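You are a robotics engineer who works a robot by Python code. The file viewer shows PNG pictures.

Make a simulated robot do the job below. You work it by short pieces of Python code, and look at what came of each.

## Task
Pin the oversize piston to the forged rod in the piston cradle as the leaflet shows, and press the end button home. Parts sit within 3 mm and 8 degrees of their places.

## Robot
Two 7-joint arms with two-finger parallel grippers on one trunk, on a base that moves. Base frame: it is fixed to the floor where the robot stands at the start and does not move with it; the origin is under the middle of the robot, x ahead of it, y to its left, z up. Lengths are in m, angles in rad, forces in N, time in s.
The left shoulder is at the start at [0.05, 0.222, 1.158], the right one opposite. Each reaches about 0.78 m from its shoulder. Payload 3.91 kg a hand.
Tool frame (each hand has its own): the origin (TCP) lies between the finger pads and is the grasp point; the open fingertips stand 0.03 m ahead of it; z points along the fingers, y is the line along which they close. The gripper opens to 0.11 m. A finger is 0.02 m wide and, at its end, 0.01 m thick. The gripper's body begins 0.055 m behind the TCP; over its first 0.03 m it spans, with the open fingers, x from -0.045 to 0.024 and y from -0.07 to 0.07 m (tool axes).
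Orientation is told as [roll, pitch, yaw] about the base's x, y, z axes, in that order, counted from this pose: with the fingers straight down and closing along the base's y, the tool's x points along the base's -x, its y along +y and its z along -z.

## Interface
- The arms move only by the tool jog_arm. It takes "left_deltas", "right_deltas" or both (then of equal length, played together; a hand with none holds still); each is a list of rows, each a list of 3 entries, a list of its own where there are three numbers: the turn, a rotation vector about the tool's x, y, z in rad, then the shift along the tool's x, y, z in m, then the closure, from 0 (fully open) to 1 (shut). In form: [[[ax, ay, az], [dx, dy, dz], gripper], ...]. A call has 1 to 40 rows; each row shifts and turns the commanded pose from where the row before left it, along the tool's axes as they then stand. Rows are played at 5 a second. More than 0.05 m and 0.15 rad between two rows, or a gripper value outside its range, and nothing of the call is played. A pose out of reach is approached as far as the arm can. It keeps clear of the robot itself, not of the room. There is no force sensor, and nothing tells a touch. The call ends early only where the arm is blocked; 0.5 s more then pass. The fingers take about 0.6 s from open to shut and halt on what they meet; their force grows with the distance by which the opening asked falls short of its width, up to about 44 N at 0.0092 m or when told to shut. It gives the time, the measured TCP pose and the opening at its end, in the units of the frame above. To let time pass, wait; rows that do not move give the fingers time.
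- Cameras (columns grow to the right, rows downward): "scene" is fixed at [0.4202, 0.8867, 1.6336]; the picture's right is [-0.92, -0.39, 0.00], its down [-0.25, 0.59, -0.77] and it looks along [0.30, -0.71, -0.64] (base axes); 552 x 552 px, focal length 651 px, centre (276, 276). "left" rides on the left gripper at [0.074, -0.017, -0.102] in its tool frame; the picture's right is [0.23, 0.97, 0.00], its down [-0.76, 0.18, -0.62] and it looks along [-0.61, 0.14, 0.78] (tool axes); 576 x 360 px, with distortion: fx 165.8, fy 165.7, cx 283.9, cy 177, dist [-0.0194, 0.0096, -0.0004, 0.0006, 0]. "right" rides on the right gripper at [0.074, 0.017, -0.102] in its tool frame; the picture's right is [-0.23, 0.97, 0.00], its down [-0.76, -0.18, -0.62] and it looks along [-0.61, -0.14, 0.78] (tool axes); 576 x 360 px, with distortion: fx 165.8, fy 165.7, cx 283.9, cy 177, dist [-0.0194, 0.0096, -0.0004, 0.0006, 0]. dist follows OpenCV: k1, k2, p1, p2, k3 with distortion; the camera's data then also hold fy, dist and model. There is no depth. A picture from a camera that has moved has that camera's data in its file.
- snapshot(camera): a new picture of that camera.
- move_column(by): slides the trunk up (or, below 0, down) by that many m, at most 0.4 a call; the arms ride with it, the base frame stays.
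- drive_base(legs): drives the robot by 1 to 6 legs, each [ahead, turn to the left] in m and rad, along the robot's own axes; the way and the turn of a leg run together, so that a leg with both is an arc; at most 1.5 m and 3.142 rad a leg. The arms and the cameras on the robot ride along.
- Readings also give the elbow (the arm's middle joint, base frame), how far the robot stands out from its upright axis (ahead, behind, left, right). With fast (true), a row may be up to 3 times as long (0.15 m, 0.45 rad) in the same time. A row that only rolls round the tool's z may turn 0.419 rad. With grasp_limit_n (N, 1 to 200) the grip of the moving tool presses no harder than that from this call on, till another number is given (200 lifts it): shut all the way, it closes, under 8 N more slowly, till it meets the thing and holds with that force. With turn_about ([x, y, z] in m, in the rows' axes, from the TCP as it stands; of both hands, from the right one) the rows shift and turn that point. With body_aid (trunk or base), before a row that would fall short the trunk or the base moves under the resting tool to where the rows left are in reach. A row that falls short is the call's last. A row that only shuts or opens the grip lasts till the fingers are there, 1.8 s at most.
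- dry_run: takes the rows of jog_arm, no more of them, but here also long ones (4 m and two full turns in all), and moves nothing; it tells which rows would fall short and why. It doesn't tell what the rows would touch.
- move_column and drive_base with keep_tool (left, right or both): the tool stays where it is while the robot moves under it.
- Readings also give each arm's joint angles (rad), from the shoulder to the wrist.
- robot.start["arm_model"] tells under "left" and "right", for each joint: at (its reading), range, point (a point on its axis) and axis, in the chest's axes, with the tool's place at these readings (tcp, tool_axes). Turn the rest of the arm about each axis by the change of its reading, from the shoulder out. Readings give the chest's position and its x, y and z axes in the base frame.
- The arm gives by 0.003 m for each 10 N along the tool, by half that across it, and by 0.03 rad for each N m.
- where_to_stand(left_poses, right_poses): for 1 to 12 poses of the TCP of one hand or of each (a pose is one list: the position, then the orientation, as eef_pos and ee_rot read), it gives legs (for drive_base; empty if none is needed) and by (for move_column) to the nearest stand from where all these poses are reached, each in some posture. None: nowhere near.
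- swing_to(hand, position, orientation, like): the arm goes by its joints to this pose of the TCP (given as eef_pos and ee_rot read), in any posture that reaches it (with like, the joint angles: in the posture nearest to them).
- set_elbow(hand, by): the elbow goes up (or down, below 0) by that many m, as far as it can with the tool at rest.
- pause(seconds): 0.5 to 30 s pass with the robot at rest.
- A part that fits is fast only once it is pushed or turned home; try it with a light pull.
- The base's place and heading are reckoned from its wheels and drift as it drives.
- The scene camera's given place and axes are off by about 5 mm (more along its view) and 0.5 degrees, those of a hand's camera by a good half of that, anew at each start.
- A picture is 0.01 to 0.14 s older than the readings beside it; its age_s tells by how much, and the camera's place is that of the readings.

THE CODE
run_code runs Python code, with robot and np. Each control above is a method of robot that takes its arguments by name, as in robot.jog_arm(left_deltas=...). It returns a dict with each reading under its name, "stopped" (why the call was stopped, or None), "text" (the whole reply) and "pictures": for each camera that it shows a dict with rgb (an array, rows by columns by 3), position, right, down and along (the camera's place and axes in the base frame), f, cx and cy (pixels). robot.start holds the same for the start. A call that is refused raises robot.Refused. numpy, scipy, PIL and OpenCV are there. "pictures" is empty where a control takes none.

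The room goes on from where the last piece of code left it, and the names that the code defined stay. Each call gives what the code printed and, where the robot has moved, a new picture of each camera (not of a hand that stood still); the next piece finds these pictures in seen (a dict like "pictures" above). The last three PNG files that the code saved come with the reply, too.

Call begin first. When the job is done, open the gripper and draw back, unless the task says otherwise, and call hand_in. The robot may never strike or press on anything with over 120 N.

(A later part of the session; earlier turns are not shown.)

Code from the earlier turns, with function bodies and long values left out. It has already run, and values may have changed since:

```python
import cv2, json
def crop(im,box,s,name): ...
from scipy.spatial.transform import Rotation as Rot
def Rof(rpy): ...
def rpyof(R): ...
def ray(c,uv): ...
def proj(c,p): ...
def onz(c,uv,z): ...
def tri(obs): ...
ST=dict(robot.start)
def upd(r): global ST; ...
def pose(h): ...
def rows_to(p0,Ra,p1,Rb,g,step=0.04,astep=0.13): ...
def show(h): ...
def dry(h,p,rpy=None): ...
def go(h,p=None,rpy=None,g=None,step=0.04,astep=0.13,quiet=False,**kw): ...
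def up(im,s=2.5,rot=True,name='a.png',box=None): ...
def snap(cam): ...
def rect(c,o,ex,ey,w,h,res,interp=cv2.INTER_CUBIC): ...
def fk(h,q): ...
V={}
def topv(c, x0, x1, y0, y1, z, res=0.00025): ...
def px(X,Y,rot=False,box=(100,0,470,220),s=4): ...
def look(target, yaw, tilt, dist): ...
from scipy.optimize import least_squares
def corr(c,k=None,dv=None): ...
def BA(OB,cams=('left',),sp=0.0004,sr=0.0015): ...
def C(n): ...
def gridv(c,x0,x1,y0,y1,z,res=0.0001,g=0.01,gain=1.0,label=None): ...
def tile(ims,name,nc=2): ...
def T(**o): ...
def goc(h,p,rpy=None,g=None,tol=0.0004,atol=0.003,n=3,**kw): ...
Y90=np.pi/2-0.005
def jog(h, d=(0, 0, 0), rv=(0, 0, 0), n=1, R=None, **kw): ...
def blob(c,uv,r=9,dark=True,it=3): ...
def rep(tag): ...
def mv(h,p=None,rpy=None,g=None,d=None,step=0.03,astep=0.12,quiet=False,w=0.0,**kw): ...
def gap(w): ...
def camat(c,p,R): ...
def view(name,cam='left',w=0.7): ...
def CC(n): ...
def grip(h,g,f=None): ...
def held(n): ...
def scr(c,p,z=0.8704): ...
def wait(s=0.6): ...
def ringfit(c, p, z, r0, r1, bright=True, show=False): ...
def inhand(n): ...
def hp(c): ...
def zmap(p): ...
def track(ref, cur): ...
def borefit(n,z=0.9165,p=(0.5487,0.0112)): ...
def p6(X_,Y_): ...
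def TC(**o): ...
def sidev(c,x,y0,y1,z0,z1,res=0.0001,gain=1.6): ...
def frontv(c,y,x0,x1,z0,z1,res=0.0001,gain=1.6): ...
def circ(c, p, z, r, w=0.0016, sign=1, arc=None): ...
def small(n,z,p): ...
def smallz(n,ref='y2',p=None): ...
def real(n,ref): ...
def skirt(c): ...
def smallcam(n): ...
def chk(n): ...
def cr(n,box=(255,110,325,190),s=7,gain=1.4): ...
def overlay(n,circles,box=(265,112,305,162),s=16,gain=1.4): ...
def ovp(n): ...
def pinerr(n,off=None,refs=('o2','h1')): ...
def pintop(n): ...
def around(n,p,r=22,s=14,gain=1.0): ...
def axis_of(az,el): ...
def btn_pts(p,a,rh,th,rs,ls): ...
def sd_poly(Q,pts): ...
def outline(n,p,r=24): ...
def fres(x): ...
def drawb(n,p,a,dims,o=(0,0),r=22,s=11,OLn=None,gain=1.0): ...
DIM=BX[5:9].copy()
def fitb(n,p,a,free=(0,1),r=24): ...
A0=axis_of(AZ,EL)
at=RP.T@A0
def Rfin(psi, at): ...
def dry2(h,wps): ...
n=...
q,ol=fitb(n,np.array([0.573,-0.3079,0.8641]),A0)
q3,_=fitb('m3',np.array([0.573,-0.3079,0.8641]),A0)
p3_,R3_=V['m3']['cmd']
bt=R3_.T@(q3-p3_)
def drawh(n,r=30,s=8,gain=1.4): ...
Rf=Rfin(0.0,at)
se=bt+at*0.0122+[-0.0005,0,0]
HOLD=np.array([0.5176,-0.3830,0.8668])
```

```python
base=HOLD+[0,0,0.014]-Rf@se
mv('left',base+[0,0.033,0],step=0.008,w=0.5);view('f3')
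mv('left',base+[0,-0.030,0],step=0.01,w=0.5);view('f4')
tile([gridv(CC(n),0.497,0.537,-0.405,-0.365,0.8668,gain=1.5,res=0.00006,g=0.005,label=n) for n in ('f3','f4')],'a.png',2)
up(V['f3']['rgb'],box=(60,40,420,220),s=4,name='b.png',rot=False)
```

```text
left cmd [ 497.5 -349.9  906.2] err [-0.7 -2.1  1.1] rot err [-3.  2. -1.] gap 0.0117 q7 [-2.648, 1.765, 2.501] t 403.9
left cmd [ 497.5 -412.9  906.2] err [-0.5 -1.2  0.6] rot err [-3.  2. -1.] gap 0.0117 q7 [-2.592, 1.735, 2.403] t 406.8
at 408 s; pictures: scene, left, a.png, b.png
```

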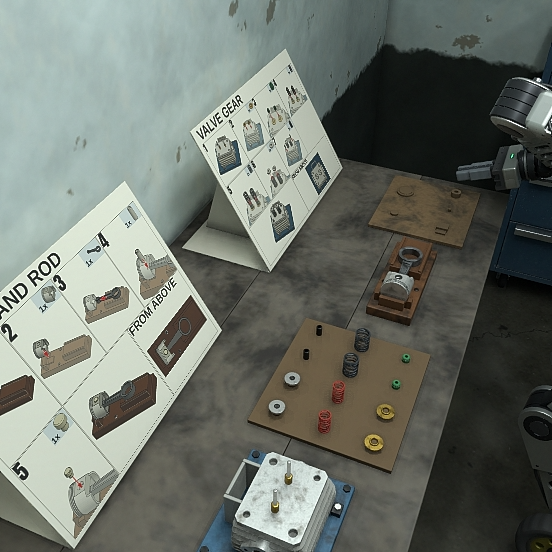

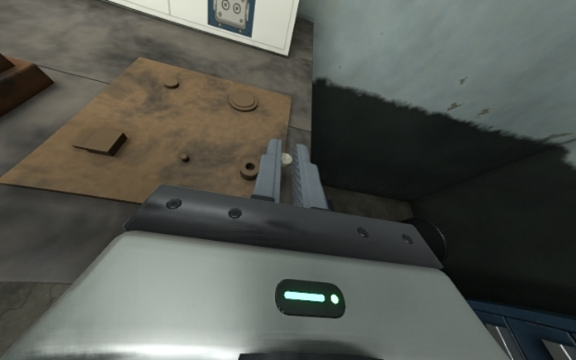

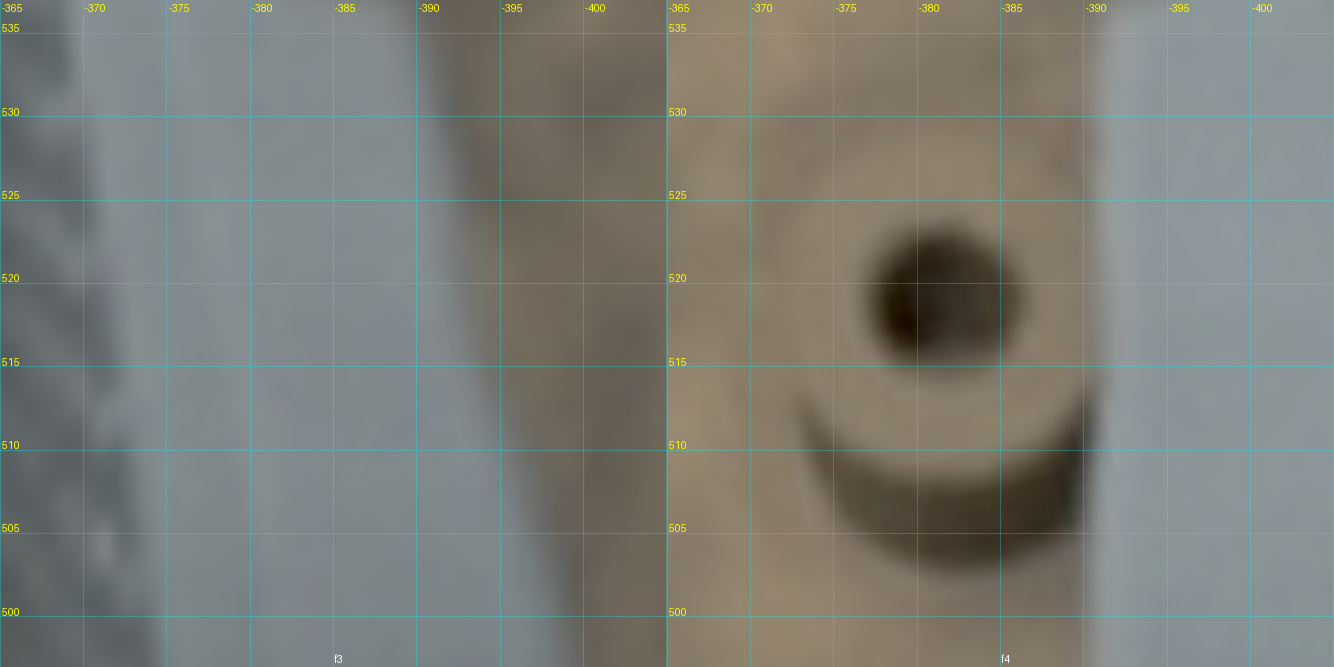

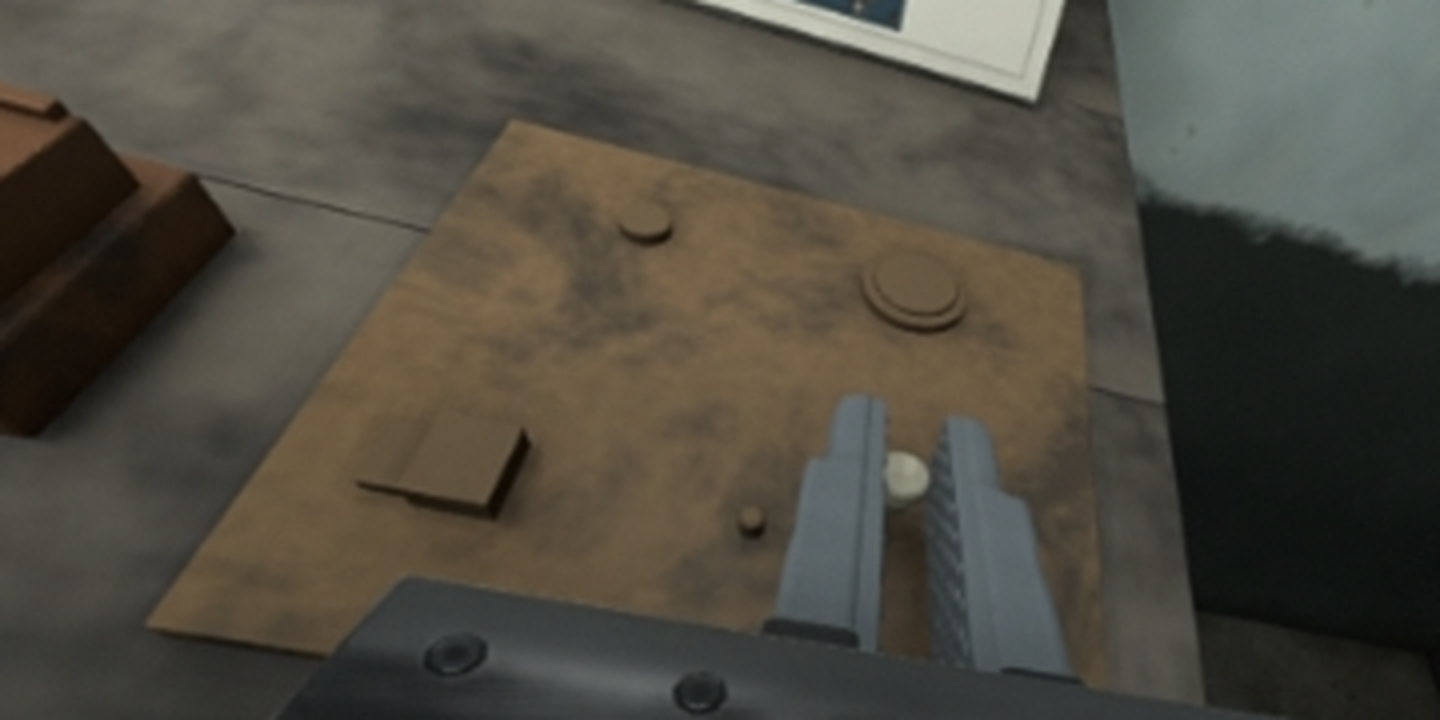

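```python
def gmask(n):
    m=np.zeros((360,576),np.uint8);m[4:180,4:-4]=255;m[125:,245:335]=0
    if V[n]['gap']>0.02:m[120:,215:360]=0
    m[165:,100:]=0;return m
def loc(ref,cur,e0=None,box=(0.474,0.658,-0.415,-0.21),z=0.8565,excl=((0.5176,-0.383,0.02),(0.5176,-0.318,0.012),(0.5176,-0.245,0.03),(0.623,-0.262,0.014),(0.623,-0.355,0.026),(0.573,-0.305,0.016)),q=False):
    res=0.0006;x0,x1,y0,y1=box;e=np.zeros(6) if e0 is None else e0.copy();p,R=V[cur]['cmd']
    def rr(c,n):
        im=topv(c,x0,x1,y0,y1,z,res);g=np.log(cv2.GaussianBlur(im.astype(np.float32).mean(2),(0,0),1.6)+4);d=dict(c);d['rgb']=gmask(n)
        m=topv(d,x0,x1,y0,y1,z,res)>250
        U,W=np.meshgrid(y1-np.arange(m.shape[1])*res,x1-np.arange(m.shape[0])*res)
        for a,b,r in excl:m&=np.hypot(W-a,U-b)>r
        mf=m.astype(np.float32);g=(g-cv2.GaussianBlur(g*mf,(0,0),10)/(cv2.GaussianBlur(mf,(0,0),10)+1e-4))*mf
        return np.clip(128+g*900,0,255).astype(np.uint8),cv2.erode(m.astype(np.uint8),np.ones((19,19)),borderValue=0)
    a,ma=rr(CC(ref),ref)
    for it in range(3):
        c1=camat(V[cur],p+e[:3],Rot.from_rotvec(e[3:]).as_matrix()@R);b,mb=rr(c1,cur)
        f=cv2.goodFeaturesToTrack(a,300,0.01,9,mask=ma*mb,blockSize=15)
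        g,st,_=cv2.calcOpticalFlowPyrLK(a,b,f,None,winSize=(25,25),maxLevel=1);ok=st.ravel()>0;f=f[ok,0];g=g[ok,0]
        W=lambda k:np.c_[x1-k[:,1]*res,y1-k[:,0]*res,np.full(len(k),z)]
        Pw=W(f);uv=proj(c1,W(g))
        s=least_squares(lambda x:np.r_[((proj(camat(V[cur],p+x[:3],Rot.from_rotvec(x[3:]).as_matrix()@R),Pw)-uv)/0.25).ravel(),x[3:]/0.003],e,x_scale=1e-3,loss='cauchy');e=s.x
    print(' loc',cur,'in',ref,np.round(e[:3]*1000,2),np.round(e[3:]*1000,1),len(Pw),np.round(np.median(abs(s.fun))*.25,2));return e
for ref in ('o4','m5','g3'):
    h,d=circ(CC(ref),HOLD,0.8668,0.0045,0.0015,1);e=loc(ref,'f4');p,R=V['f4']['cmd'];c=camat(V['f4'],p+e[:3],Rot.from_rotvec(e[3:]).as_matrix()@R)
    print(ref,'holder',np.round(h*1000,2),round(d*1000,1),'as seen from f4',np.round(circ(c,HOLD,0.8668,0.0045,0.0015,1)[0]*1000,2));loc(ref,'f3')
```

```text
loc f4 in o4 [ 0.38 -1.16 -1.12] [ 1.1 -0.   6.4] 61 0.11
o4 holder [ 517.52 -382.36  866.8 ] 9.1 as seen from f4 [ 518.16 -382.72  866.8 ]
 loc f3 in o4 [ 0.65 -1.1  -1.17] [ 0.3 -0.9  3.6] 33 0.07
 loc f4 in m5 [ 0.3  -0.73 -0.15] [-1.   0.6  0.2] 66 0.17
m5 holder [ 517.88 -382.58  866.8 ] 9.3 as seen from f4 [ 518.81 -382.43  866.8 ]
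 loc f3 in m5 [ 0.93 -1.11 -0.24] [-1.  -0.9  1.3] 31 0.1
 loc f4 in g3 [ 0.5  -1.24 -0.81] [-0.3 -1.7  2.8] 114 0.09
g3 holder [ 518.13 -383.08  866.8 ] 9.1 as seen from f4 [ 518.64 -382.93  866.8 ]
 loc f3 in g3 [ 1.06 -1.51 -0.61] [-0.2 -0.6  2.7] 70 0.06
at 408 s; pictures: none, as the robot has not moved
```

```python
H4=np.array([0.5177,-0.3818,0.8683])
def stemerr(n):
    e=loc('f4',n);p,R=V[n]['cmd'];s=p+e[:3]+Rot.from_rotvec(e[3:]).apply(R@se);print('   to go',np.round((H4-s)*1000,2));return H4-s,e
mv('left',H4+[0,0,0.012]-Rf@se,step=0.01,w=0.5,quiet=True)
mv('left',H4+[0,0,0.004]-Rf@se,step=0.003,w=0.5);view('f5');dd,e=stemerr('f5')
mv('left',d=[dd[0],dd[1],dd[2]+0.0015],step=0.002,w=0.5);view('f6');dd,e=stemerr('f6')
tile([cr(n,(265,140,310,190),14,1.7) for n in ('f5','f6')],'a.png')
```

```text
left cmd [ 497.6 -381.7  897.7] err [-1.1 -2.6  0.2] rot err [-3.  2. -1.] gap 0.0117 q7 [-2.63, 1.745, 2.466] t 410.6
 loc f5 in f4 [-0.03  0.08  0.44] [-0.7  0.2 -0.3] 139 0.06
   to go [ 0.04 -0.05 -4.44]
left cmd [ 497.6 -381.7  894.7] err [-1.  -2.5  1.3] rot err [-3.  2. -1.] gap 0.0117 q7 [-2.634, 1.742, 2.466] t 412.5
 loc f6 in f4 [ 0.27 -0.27  0.61] [-0.7  0.2 -0.6] 142 0.06
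   to go [-0.3   0.35 -1.67]
at 413 s; pictures: scene, left, a.png
```

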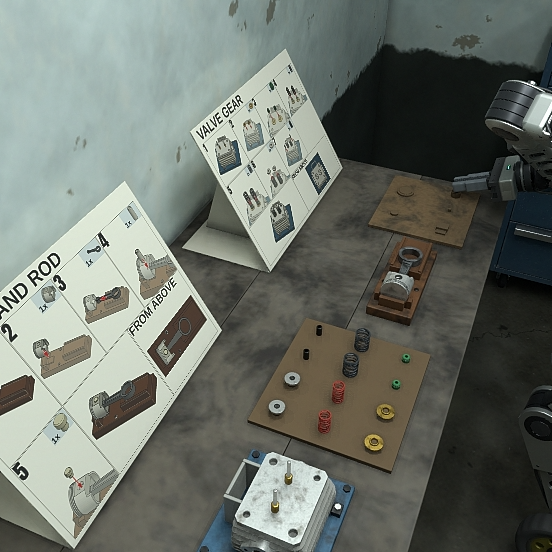

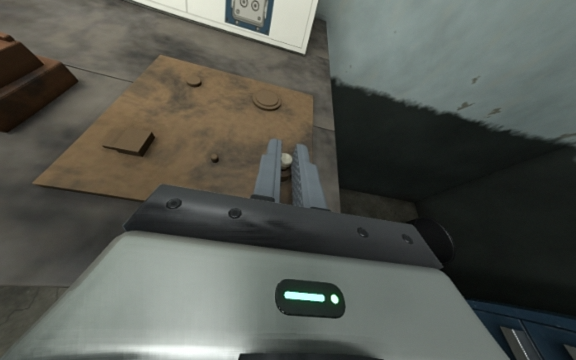

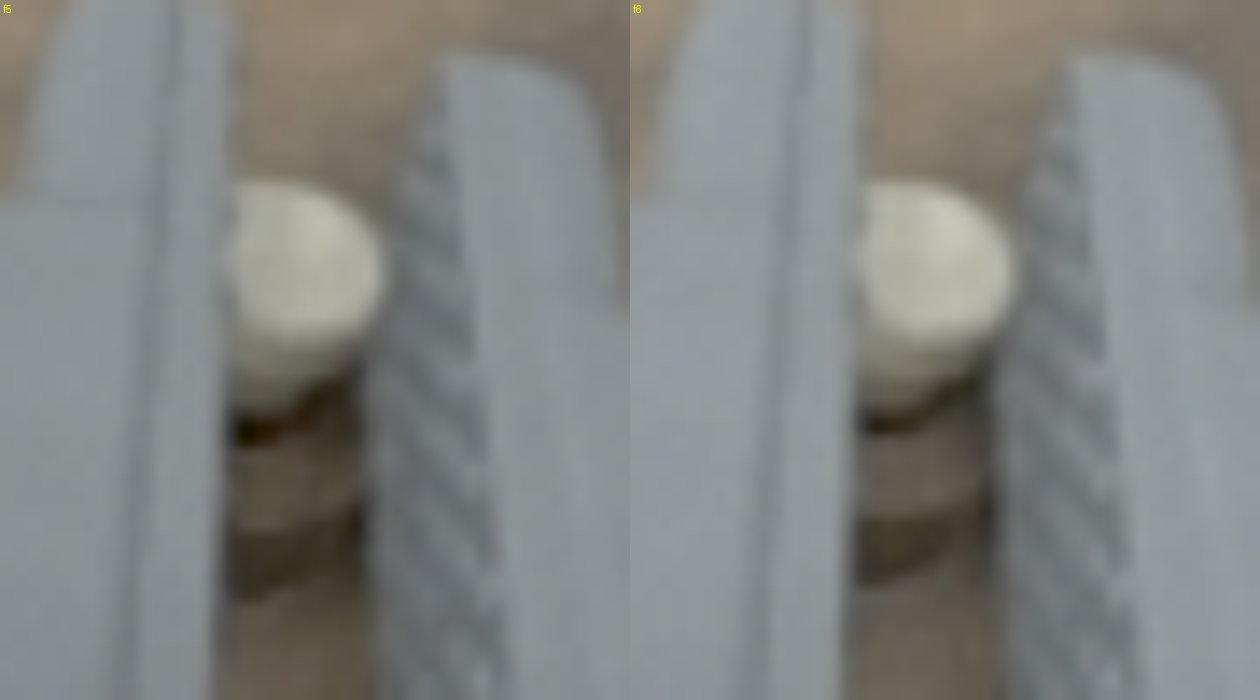

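```python
ims=[]
mv('left',d=[-0.0001,0.0003,0],quiet=True)
for i in range(5):
    mv('left',d=[0,0,-0.0013],w=0.5,quiet=True);n='f7%d'%i;view(n);dd,e=stemerr(n);ims.append(cr(n,(265,140,310,190),10,1.7))
    if e[2]>0.0017:break
tile(ims,'a.png',3)
```

```text
loc f70 in f4 [1.18 0.23 0.34] [-0.8 -0.4 -0.6] 142 0.06
   to go [-1.12 -0.45 -0.11]
 loc f71 in f4 [1.06 0.17 0.71] [-0.7 -0.3 -1.1] 143 0.06
   to go [-1.   -0.38  0.82]
 loc f72 in f4 [1.11 0.12 1.01] [-0.9 -0.4 -0.8] 143 0.06
   to go [-1.05 -0.33  1.82]
 loc f73 in f4 [ 1.12 -0.3   0.21] [-1.3 -0.3 -1.6] 145 0.06
   to go [-1.06  0.11  3.93]
 loc f74 in f4 [ 1.1  -0.2   1.23] [-2.5 -3.6 -2.3] 145 0.06
   to go [-1.12  0.06  4.14]
at 422 s; pictures: scene, left, a.png
```

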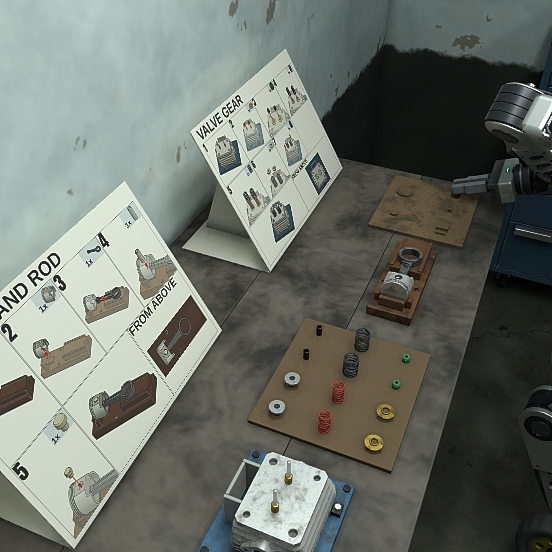

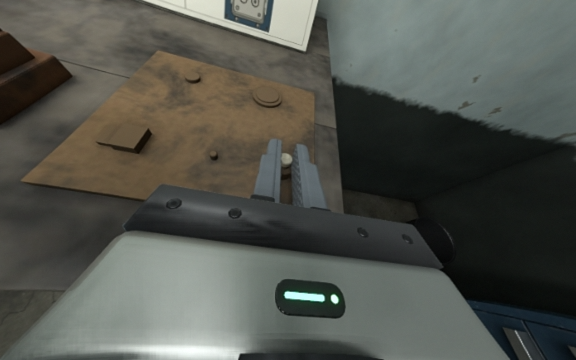

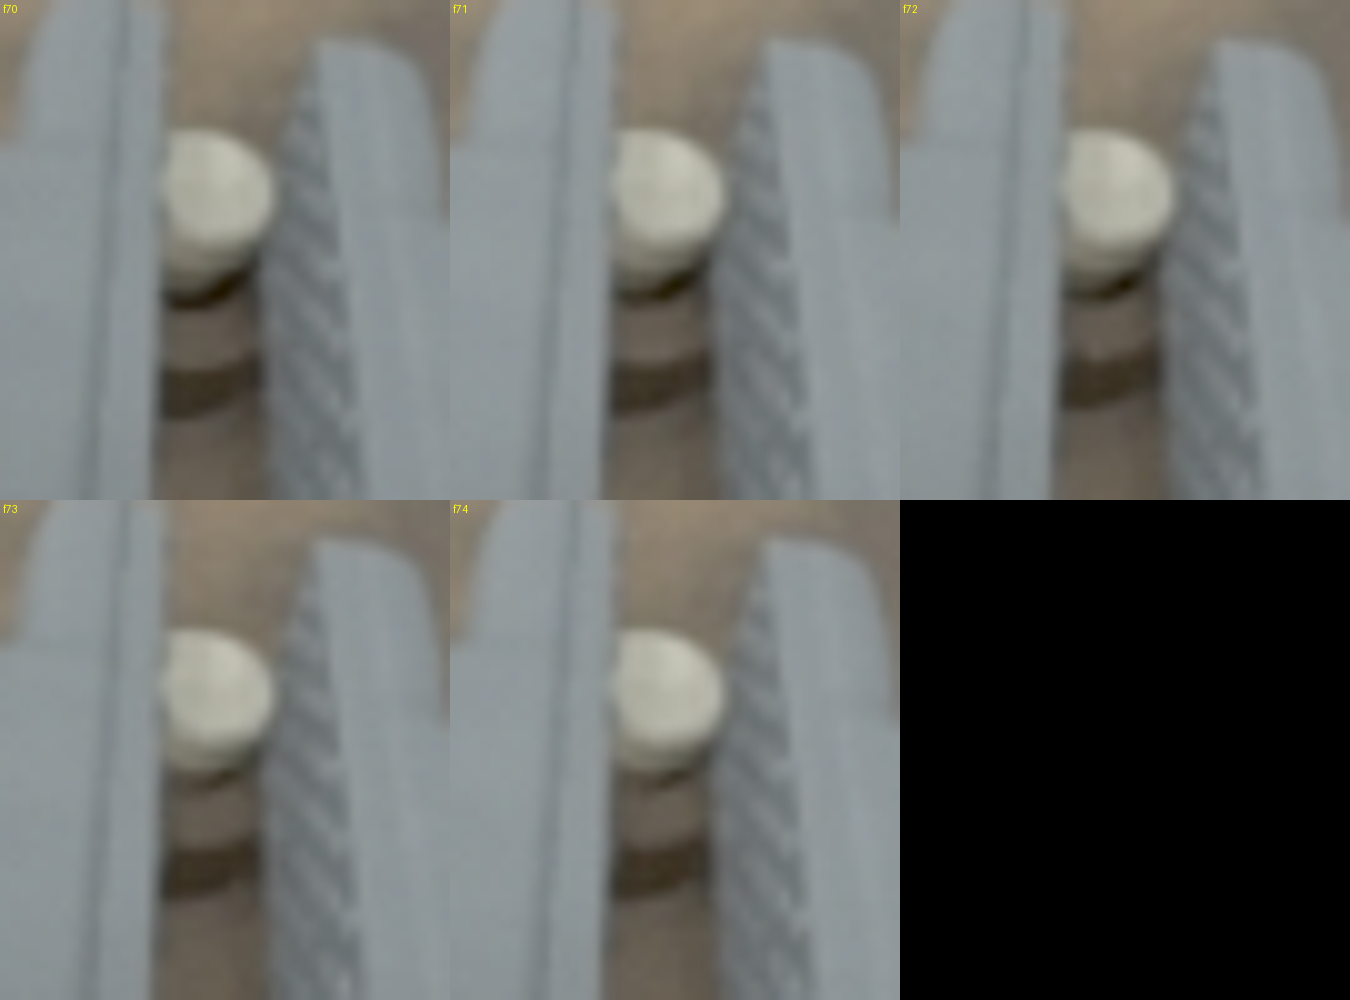

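```python
mv('left',d=[-0.0002,0,0.0011],w=0.5,quiet=True)
grip('left',gap(0.018));view('f8');grip('left',gap(0.032));view('f9')
mv('left',d=[-0.004,0,0.012],step=0.004,quiet=True);mv('left',d=[0,0,0.085],step=0.02,w=0.5)
tile([cr(n,(255,135,320,190),10,1.5) for n in ('f8','f9')],'a.png')
```

```text
gap 0.0178 [ 0.5 -0.8  1.3]
gap 0.0316 [ 0.4 -0.8  1.3]
left cmd [ 493.3 -381.4  986.3] err [-1.2 -1.7  1.5] rot err [-5. -1. -3.] gap 0.0316 q7 [-2.454, 1.77, 2.393] t 430.3
at 430 s; pictures: scene, left, a.png
```

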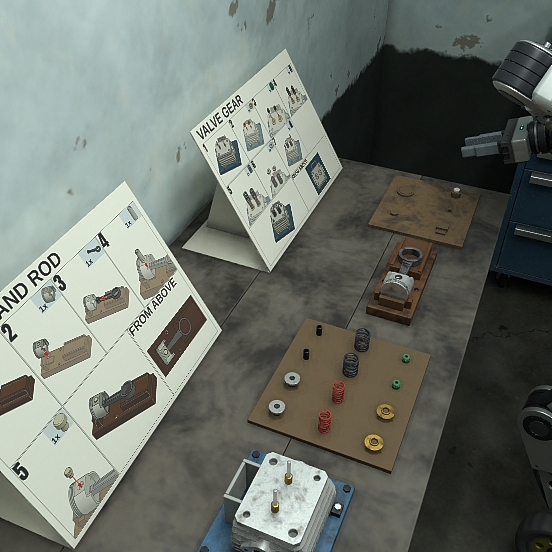

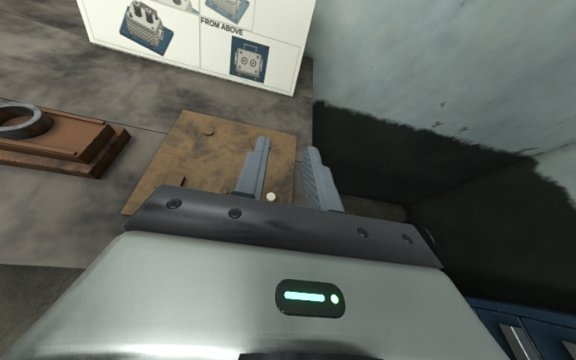

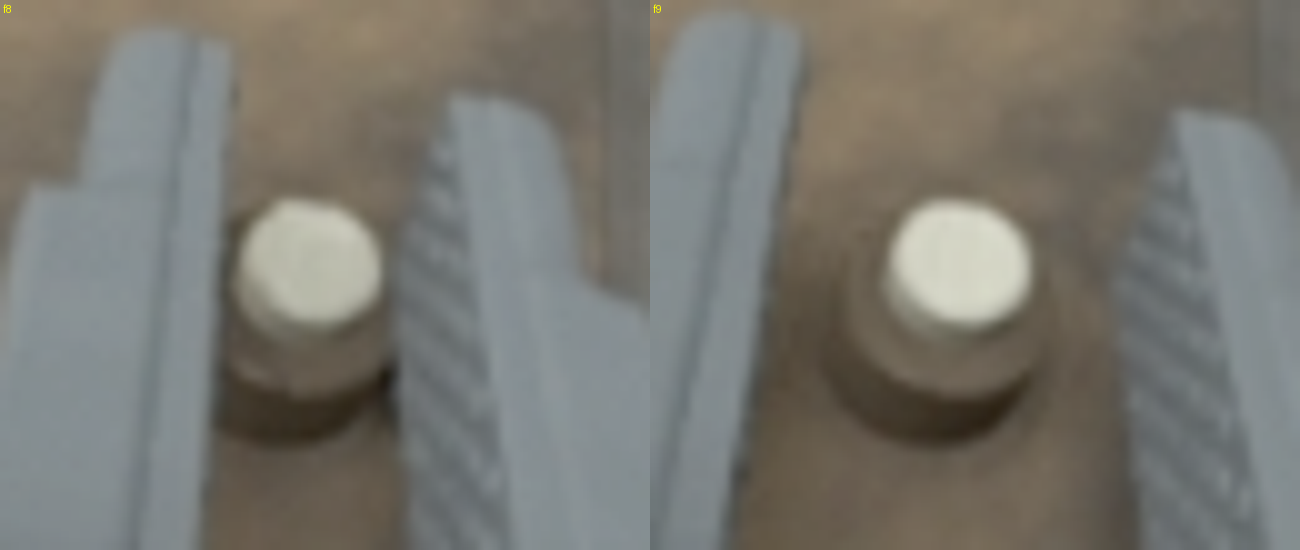

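```python
mv('left',[0.54,-0.34,1.0],Rof([0,0,np.pi-0.6]),astep=0.1,quiet=True)
mv('left',[0.4995,-0.309,0.96],[0,0,Y90],w=0.5)
mv('left',[0.4995,-0.309,0.9225],step=0.008,w=0.5);view('e1')
b1,d1=circ(CC('e1'),[0.518,-0.383],0.873,0.006,0.002,-1);print(b1,d1)
mv('left',[0.5178,-0.384,0.9325],w=0.5,quiet=True);mv('left',[0.5178,-0.384,0.9225],step=0.005,w=0.5);view('e2');e=loc('e1','e2')
p,R=V['e2']['cmd'];c2=camat(V['e2'],p+e[:3],Rot.from_rotvec(e[3:]).as_matrix()@R)
for z in (0.871,0.872,0.873,0.874): print(z,circ(c2,[0.518,-0.383],z,0.006,0.002,-1,arc=(1.4,4.9)))
tile([gridv(CC(n),0.503,0.533,-0.398,-0.368,0.873,gain=1.2,res=0.00005,g=0.005,label=n) for n in ('e1','e2')],'a.png',2)
```

```text
left cmd [ 499.5 -309.   960. ] err [-1.2  0.7  1.6] rot err [-4.  0.  0.] gap 0.0316 q7 [-1.41, 1.349, -0.136] t 436.4
left cmd [ 499.5 -309.   922.5] err [-0.2 -2.9  1. ] rot err [-4.  0.  0.] gap 0.0316 q7 [-1.478, 1.29, -0.126] t 438.2
[ 0.5174 -0.3826  0.873 ] 0.012815827801271476
left cmd [ 517.8 -384.   922.5] err [-0.4 -1.7  2. ] rot err [-4. -3.  1.] gap 0.0316 q7 [-1.436, 1.326, -0.173] t 441.8
 loc e2 in e1 [-5.95 -6.54  8.89] [-0.1 -0.1  0.1] 2 0.09
0.871 (array([ 0.5191, -0.3808,  0.871 ]), np.float64(0.008847529056482372))
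0.872 (array([ 0.5191, -0.3813,  0.872 ]), np.float64(0.008782580014831018))
0.873 (array([ 0.5179, -0.3837,  0.873 ]), np.float64(0.012424759208987063))
0.874 (array([ 0.5179, -0.3841,  0.874 ]), np.float64(0.01251242428709264))
at 443 s; pictures: scene, left, a.png
```

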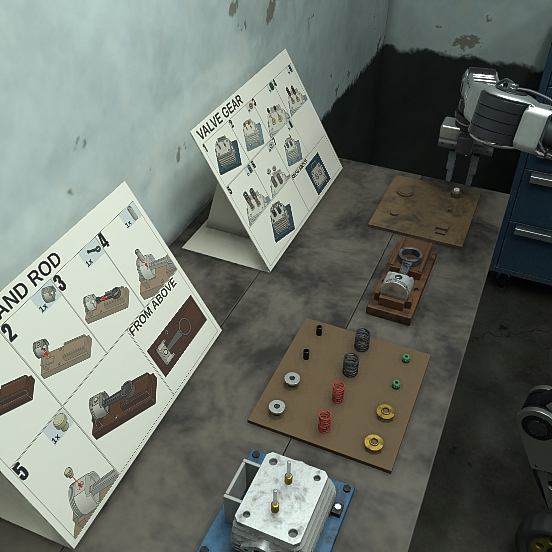

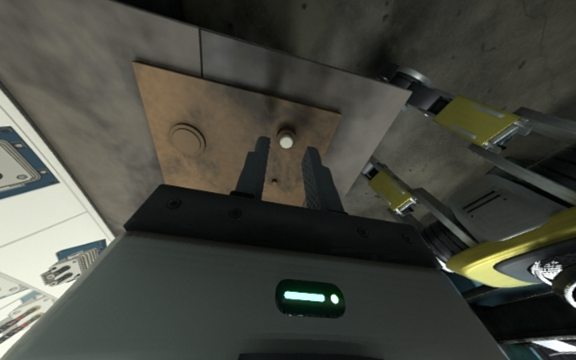

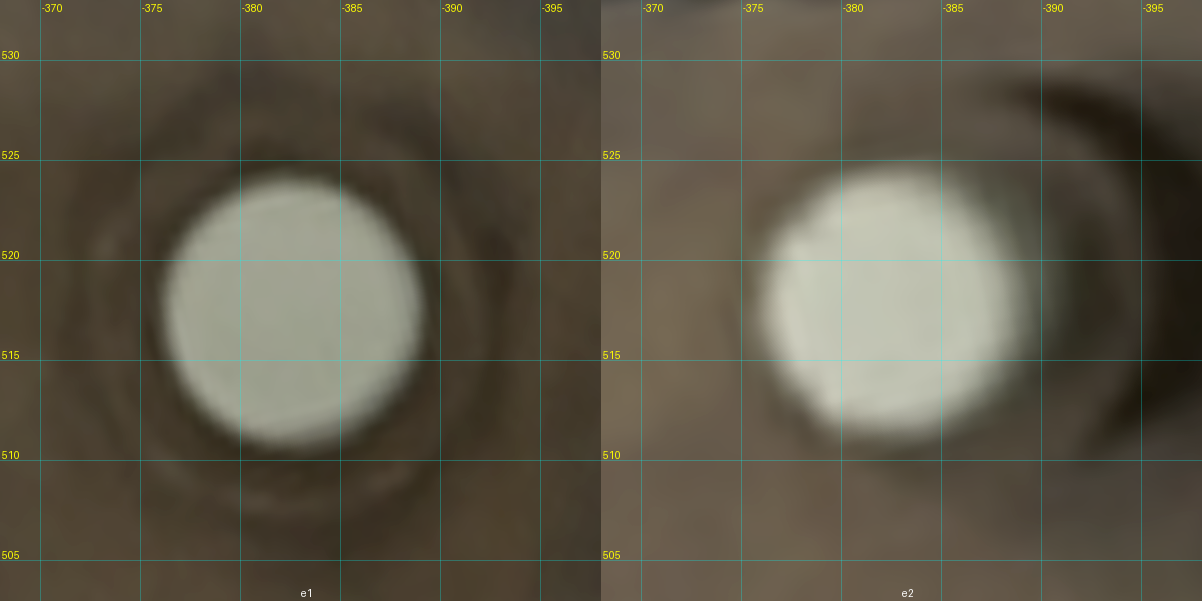

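```python
def headfit(n,p,z):
    q,d=circ(CC(n),p,z,0.006,0.0015,-1);return q,d
grip('left',gap(0.0175))
mv('left',[0.5177,-0.384,0.908],step=0.004,w=0.5);view('e3');print(headfit('e3',[0.5177,-0.3825],0.873))
tile([cr(n,(255,125,320,185),10,1.3) for n in ('e3',)],'a.png',1)
```

```text
gap 0.0219 [-0.3 -1.7  2.1]
left cmd [ 517.7 -384.   908. ] err [-0.3 -0.2  1.7] rot err [-5. -2.  1.] gap 0.0181 q7 [-1.457, 1.304, -0.171] t 446.4
(array([ 0.518 , -0.3823,  0.873 ]), np.float64(0.012077484607226397))
at 447 s; pictures: scene, left, a.png
```

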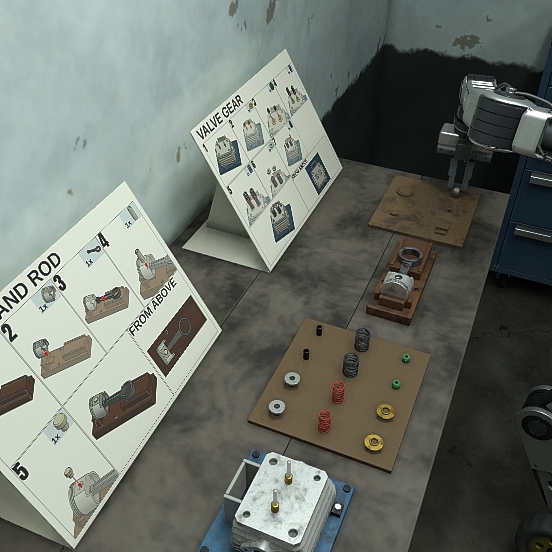

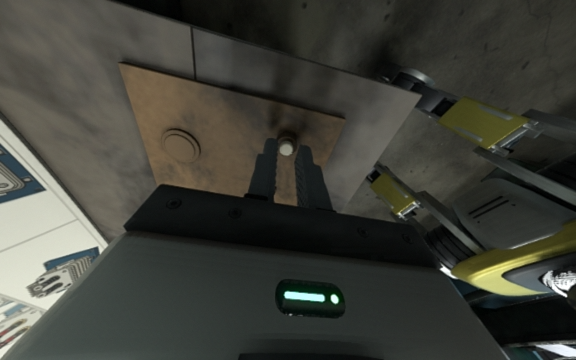

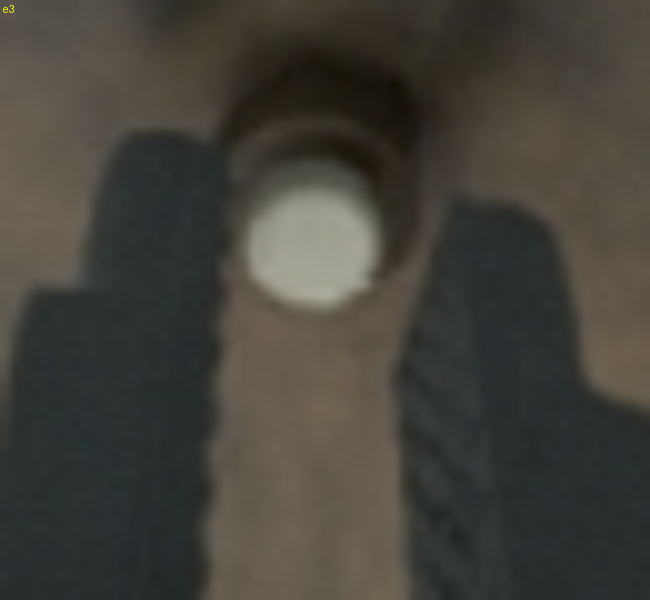

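```python
for z in (0.901,0.899,0.8975,0.896,0.8945):
    mv('left',[0.5179,-0.384,z],step=0.002,w=0.5,quiet=True);n='e%d'%round(z*1e4);view(n);e=track('e3',n);print('   ',headfit(n,[0.5179,-0.3825],0.873))
    if e[2]>0.0012:break
tile([cr(n,(255,125,320,185),10,1.3)],'a.png',1)
```

```text
e9010 cmd [ 517.9 -384.   901. ] real-cmd [-0.33  0.22 -0.34] rot [-0.9  0.3  0.2] n 93 med 0.2
    (array([ 0.5182, -0.382 ,  0.873 ]), np.float64(0.01214106612524155))
  e8990 cmd [ 517.9 -384.   899. ] real-cmd [-0.48  0.34 -0.19] rot [-2.  -0.1 -0.4] n 93 med 0.23
    (array([ 0.5182, -0.3823,  0.873 ]), np.float64(0.011985439599916197))
  e8975 cmd [ 517.9 -384.   897.5] real-cmd [-0.47  0.26  0.6 ] rot [-0.5 -0.7  0.2] n 93 med 0.25
    (array([ 0.5183, -0.3828,  0.873 ]), np.float64(0.011825591826768695))
  e8960 cmd [ 517.9 -384.   896. ] real-cmd [-0.46  0.33  2.12] rot [-2.2 -1.   0.3] n 93 med 0.25
    (array([ 0.5185, -0.3837,  0.873 ]), np.float64(0.011739034428530953))
at 455 s; pictures: scene, left, a.png
```

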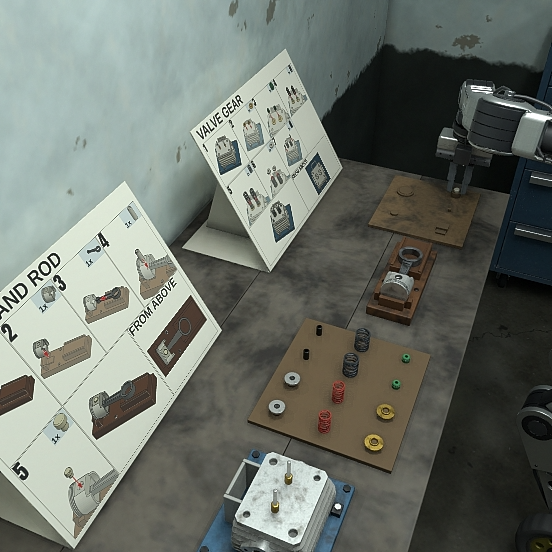

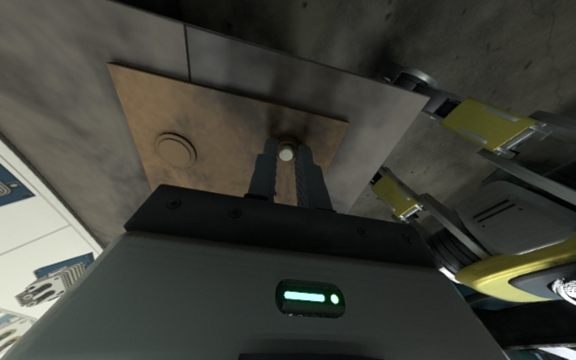

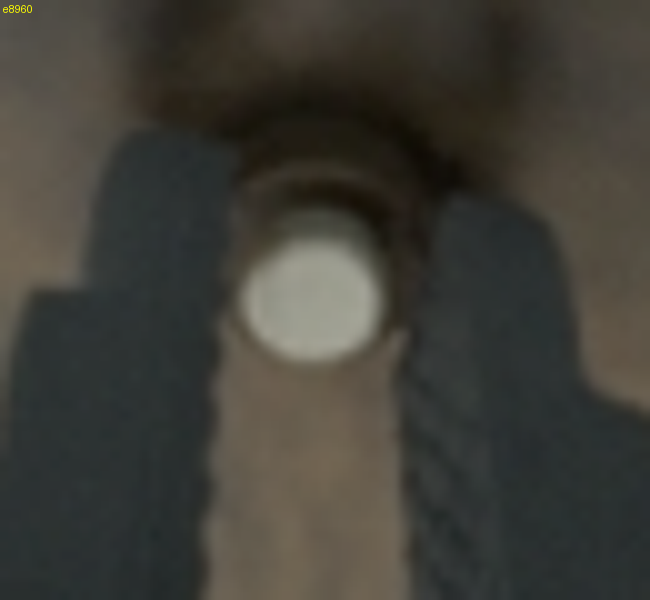

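```python
mv('left',[0.5182,-0.384,0.9002],step=0.002,w=0.5);view('e4');e=track('e3','e4');zt=0.8735-e[2];q,d=headfit('e4',[0.5179,-0.3825],zt);print(q,d)
grip('left',1.0,18);wait(0.6);view('e5');e5=track('e3','e5')
mv('left',d=[0,0,0.012],step=0.002,quiet=True);mv('left',d=[0,0,0.05],step=0.015,w=0.5);view('e6')
HB=q-V['e4']['cmd'][0];print(HB*1000)
def drawk(n,r=25,s=10,gain=1.4,off=None):
    p,R=V[n]['cmd'];return drawb(n,p+(HB if off is None else off),np.array([0,0,-1.]),DIM,r=r,s=s,gain=gain)
tile([drawk(n) for n in ('e4','e5','e6')],'a.png',3)
```

```text
left cmd [ 518.2 -384.   900.2] err [-1.2 -1.4  0.9] rot err [-4. -2.  2.] gap 0.018 q7 [-1.468, 1.292, -0.173] t 456.2
  e4 cmd [ 518.2 -384.   900.2] real-cmd [-0.52 -0.5  -0.19] rot [-1.2  0.8  0. ] n 93 med 0.21
[ 0.5185 -0.3818  0.8737] 0.011881456956059739
gap 0.0118 [-1.2 -1.4  0.8]
  e5 cmd [ 518.2 -384.   900.2] real-cmd [-0.48 -0.49 -0.18] rot [-1.3  1.1 -0.1] n 93 med 0.22
left cmd [ 518.2 -384.   962.2] err [-1.7 -1.4  1.5] rot err [-4. -2.  2.] gap 0.0118 q7 [-1.391, 1.396, -0.176] t 463.3
[  0.2674   2.1827 -26.5087]
at 464 s; pictures: scene, left, a.png
```

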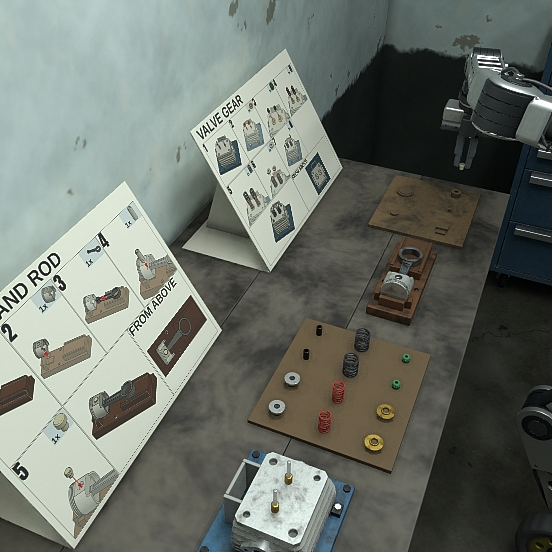

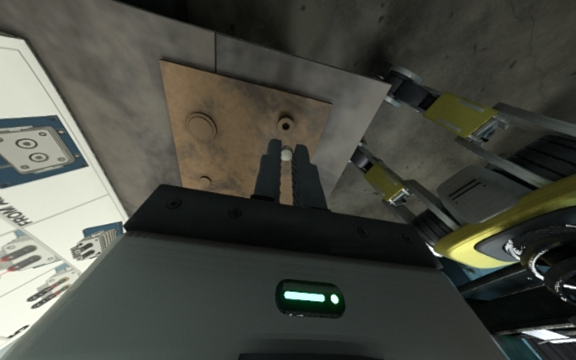

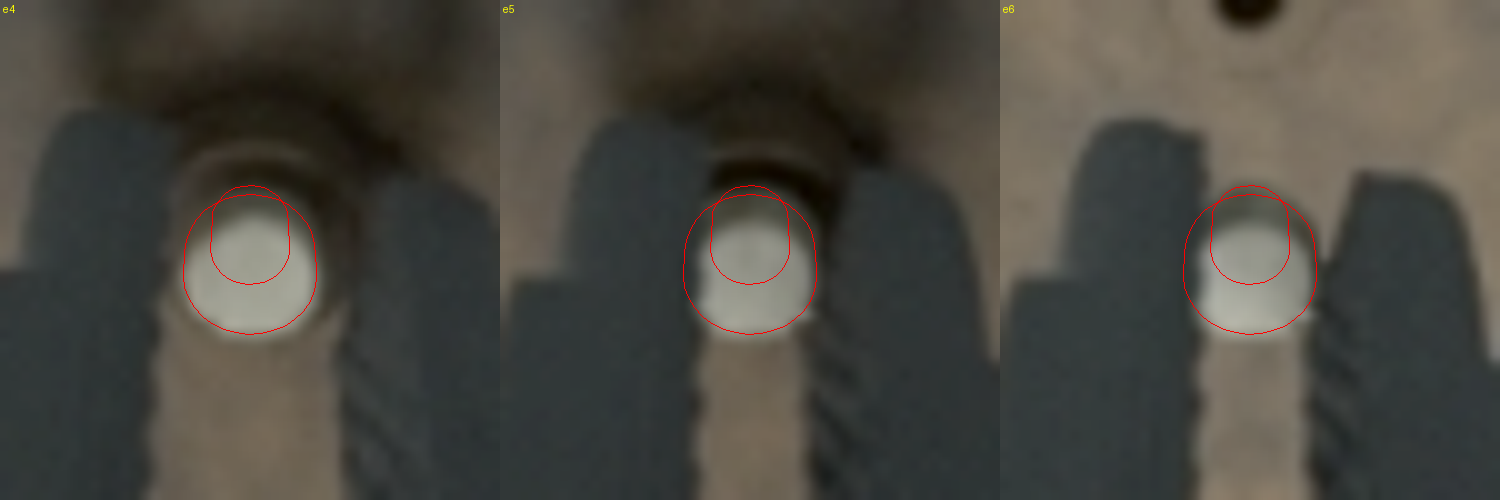

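```python
SB=np.array([0.0001,0.0023,-0.0387])
mv('left',d=[0,0,0.015],quiet=True)
mv('left',[0.5497,0.0095,0.9775],step=0.025,w=0.5)
mv('left',[0.5497,0.0095,0.968],step=0.003,w=0.5);view('d1');dd=pinerr('d1',SB)
print(circ(CC('d1'),[0.550,0.0115],0.9158,0.0066,0.0015,1,arc=(-1.8,1.8)))
mv('left',d=[dd[0],dd[1],-0.011],step=0.003,w=0.5);view('d2');dd=pinerr('d2',SB)
HB=np.array([0.0001,0.0023,-0.0265])
tile([drawk(n,s=14) for n in ('d1','d2')],'a.png',2)
```

```text
left cmd [549.7   9.5 977.5] err [-1.8  0.1  0.6] rot err [2. 2. 3.] gap 0.0118 q7 [-1.506, 1.52, -0.93] t 468.9
left cmd [549.7   9.5 968. ] err [-1.7 -1.4  0. ] rot err [2. 2. 3.] gap 0.0118 q7 [-1.515, 1.494, -0.927] t 470.5
  d1 cmd [549.7   9.5 968. ] real-cmd [-2.07 -0.62 -0.72] rot [1.1 1.4 3.9] n 156 med 0.09
  d1 cmd [549.7   9.5 968. ] real-cmd [ 0.04 -0.05 -1.15] rot [2.7 1.4 3.5] n 140 med 0.15
    to go [[1.53, -0.32, -12.79], [1.32, -0.26, -12.36]]
(array([0.5497, 0.0099, 0.9158]), np.float64(0.011460606993387325))
left cmd [551.1   9.2 957. ] err [-1.3 -1.2 -0.9] rot err [2. 2. 3.] gap 0.0118 q7 [-1.524, 1.464, -0.929] t 472.8
  d2 cmd [551.1   9.2 957. ] real-cmd [-1.43 -0.56 -1.04] rot [2.3 0.6 4. ] n 156 med 0.11
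  d2 cmd [551.1   9.2 957. ] real-cmd [ 0.4   0.23 -1.2 ] rot [ 2.  -0.   2.8] n 139 med 0.21
    to go [[-0.57, -0.14, -1.47], [-0.52, -0.22, -1.3]]
at 474 s; pictures: scene, left, a.png
```

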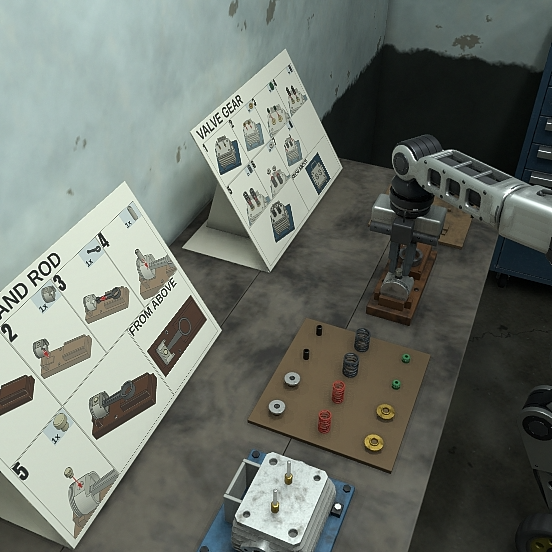

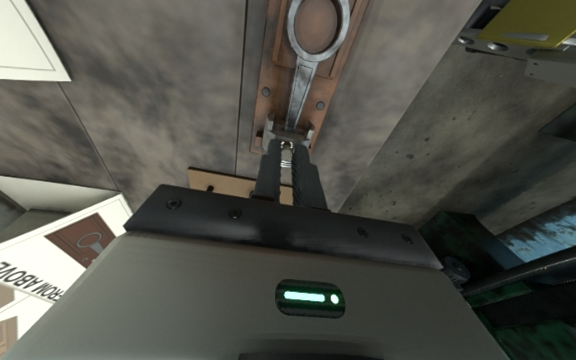

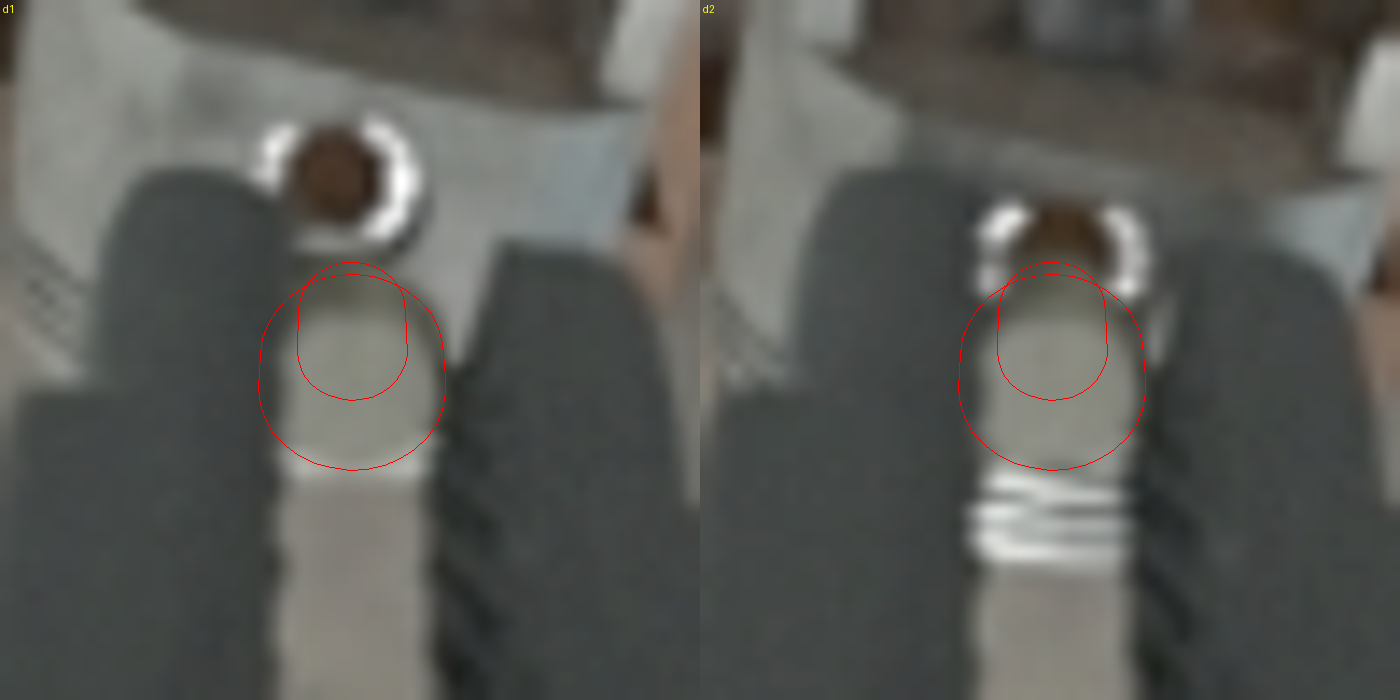

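```python
mv('left',d=[-0.0006,-0.0002,-0.002],step=0.001,w=0.5);view('d3');dd=pinerr('d3',SB)
mv('left',d=[dd[0],dd[1],-0.002],step=0.001,w=0.5);view('d4');dd=pinerr('d4',SB)
tile([drawk(n,s=14) for n in ('d3','d4')],'a.png',2)
```

```text
left cmd [550.5   9.  955. ] err [-2.3 -1.6  0.6] rot err [2. 2. 3.] gap 0.0118 q7 [-1.527, 1.459, -0.927] t 474.8
  d3 cmd [550.5   9.  955. ] real-cmd [-1.78 -0.55 -0.96] rot [1.8 0.5 3.9] n 156 med 0.14
  d3 cmd [550.5   9.  955. ] real-cmd [ 0.08  0.2  -1.07] rot [1.2 0.  3.1] n 139 med 0.24
    to go [[0.38, 0.07, 0.45], [0.4, 0.04, 0.57]]
left cmd [550.9   9.1 953. ] err [-1.3 -1.3  1.1] rot err [2. 2. 3.] gap 0.0118 q7 [-1.529, 1.452, -0.929] t 476.9
  d4 cmd [550.9   9.1 953. ] real-cmd [-1.55 -0.2  -1.22] rot [1.3 0.1 3.9] n 156 med 0.14
  d4 cmd [550.9   9.1 953. ] real-cmd [ 0.48  0.12 -1.33] rot [3.9 0.8 4.1] n 139 med 0.26
    to go [[-0.25, -0.32, 2.72], [-0.36, -0.04, 2.82]]
at 478 s; pictures: scene, left, a.png
```

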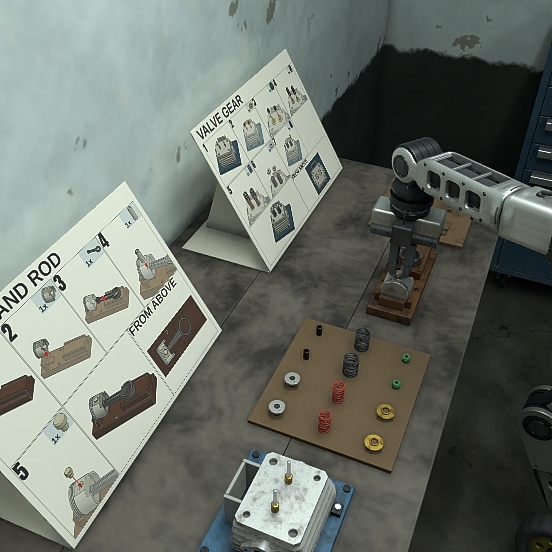

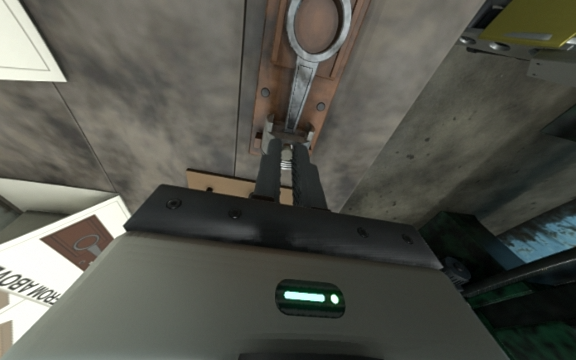

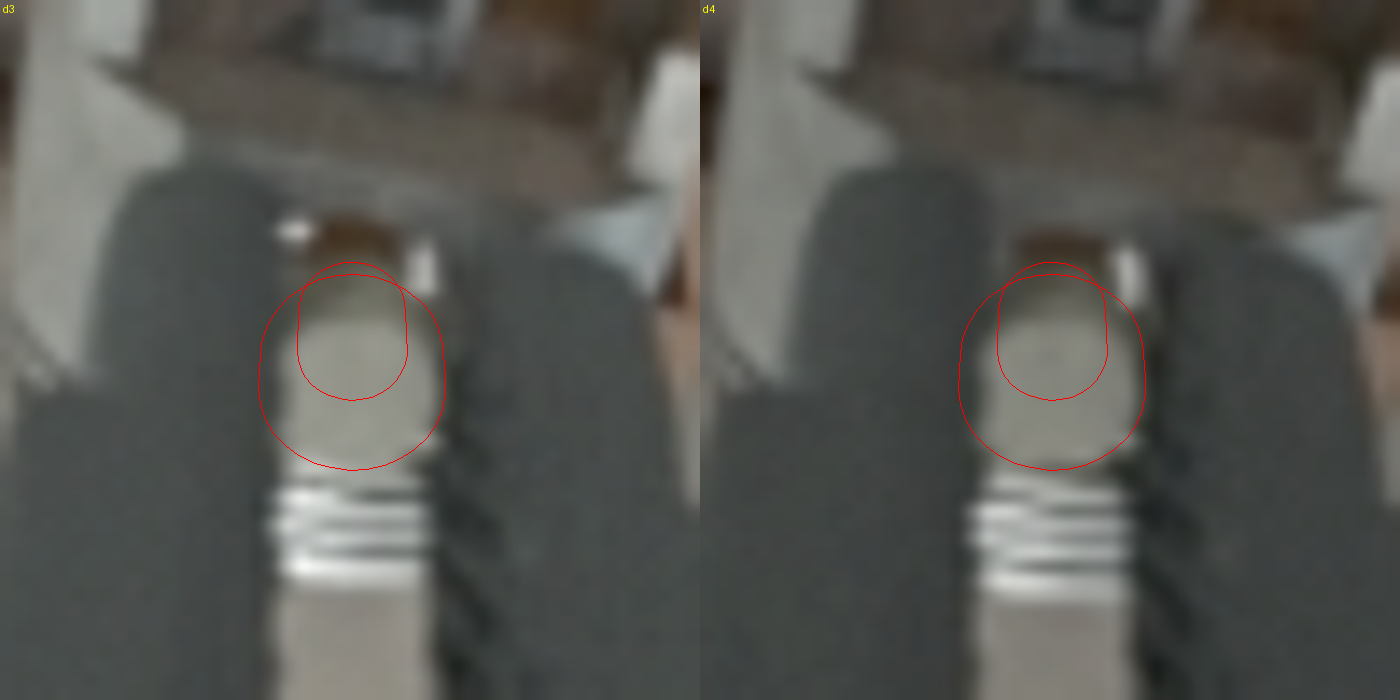

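```python
ims=[]
mv('left',d=[-0.0002,-0.0002,0],quiet=True)
for i in range(6):
    mv('left',d=[0,0,-0.0013],w=0.5,quiet=True);n='d5%d'%i;view(n);e=track('d4',n);ims.append(drawk(n,s=9))
    if e[2]>0.0018:break
tile(ims,'a.png',3)
```

```text
d50 cmd [550.7   8.9 951.7] real-cmd [-0.19 -0.23 -0.1 ] rot [-0.2  0.1 -0.2] n 162 med 0.07
  d51 cmd [550.7   8.9 950.4] real-cmd [-0.16 -0.23  0.2 ] rot [-0.3  0.1 -0.2] n 162 med 0.07
  d52 cmd [550.7   8.9 949.1] real-cmd [-0.16 -0.26 -0.04] rot [-0.4 -0.2 -0.2] n 162 med 0.08
  d53 cmd [550.7   8.9 947.8] real-cmd [-0.24 -0.19  1.03] rot [-0.  -0.6 -0.2] n 162 med 0.09
  d54 cmd [550.7   8.9 946.5] real-cmd [-0.38 -0.07  0.22] rot [ 0.2  0.2 -0.1] n 160 med 0.11
  d55 cmd [550.7   8.9 945.2] real-cmd [-0.47  0.09  0.88] rot [ 0.  -1.2 -0.2] n 160 med 0.11
at 488 s; pictures: scene, left, a.png
```

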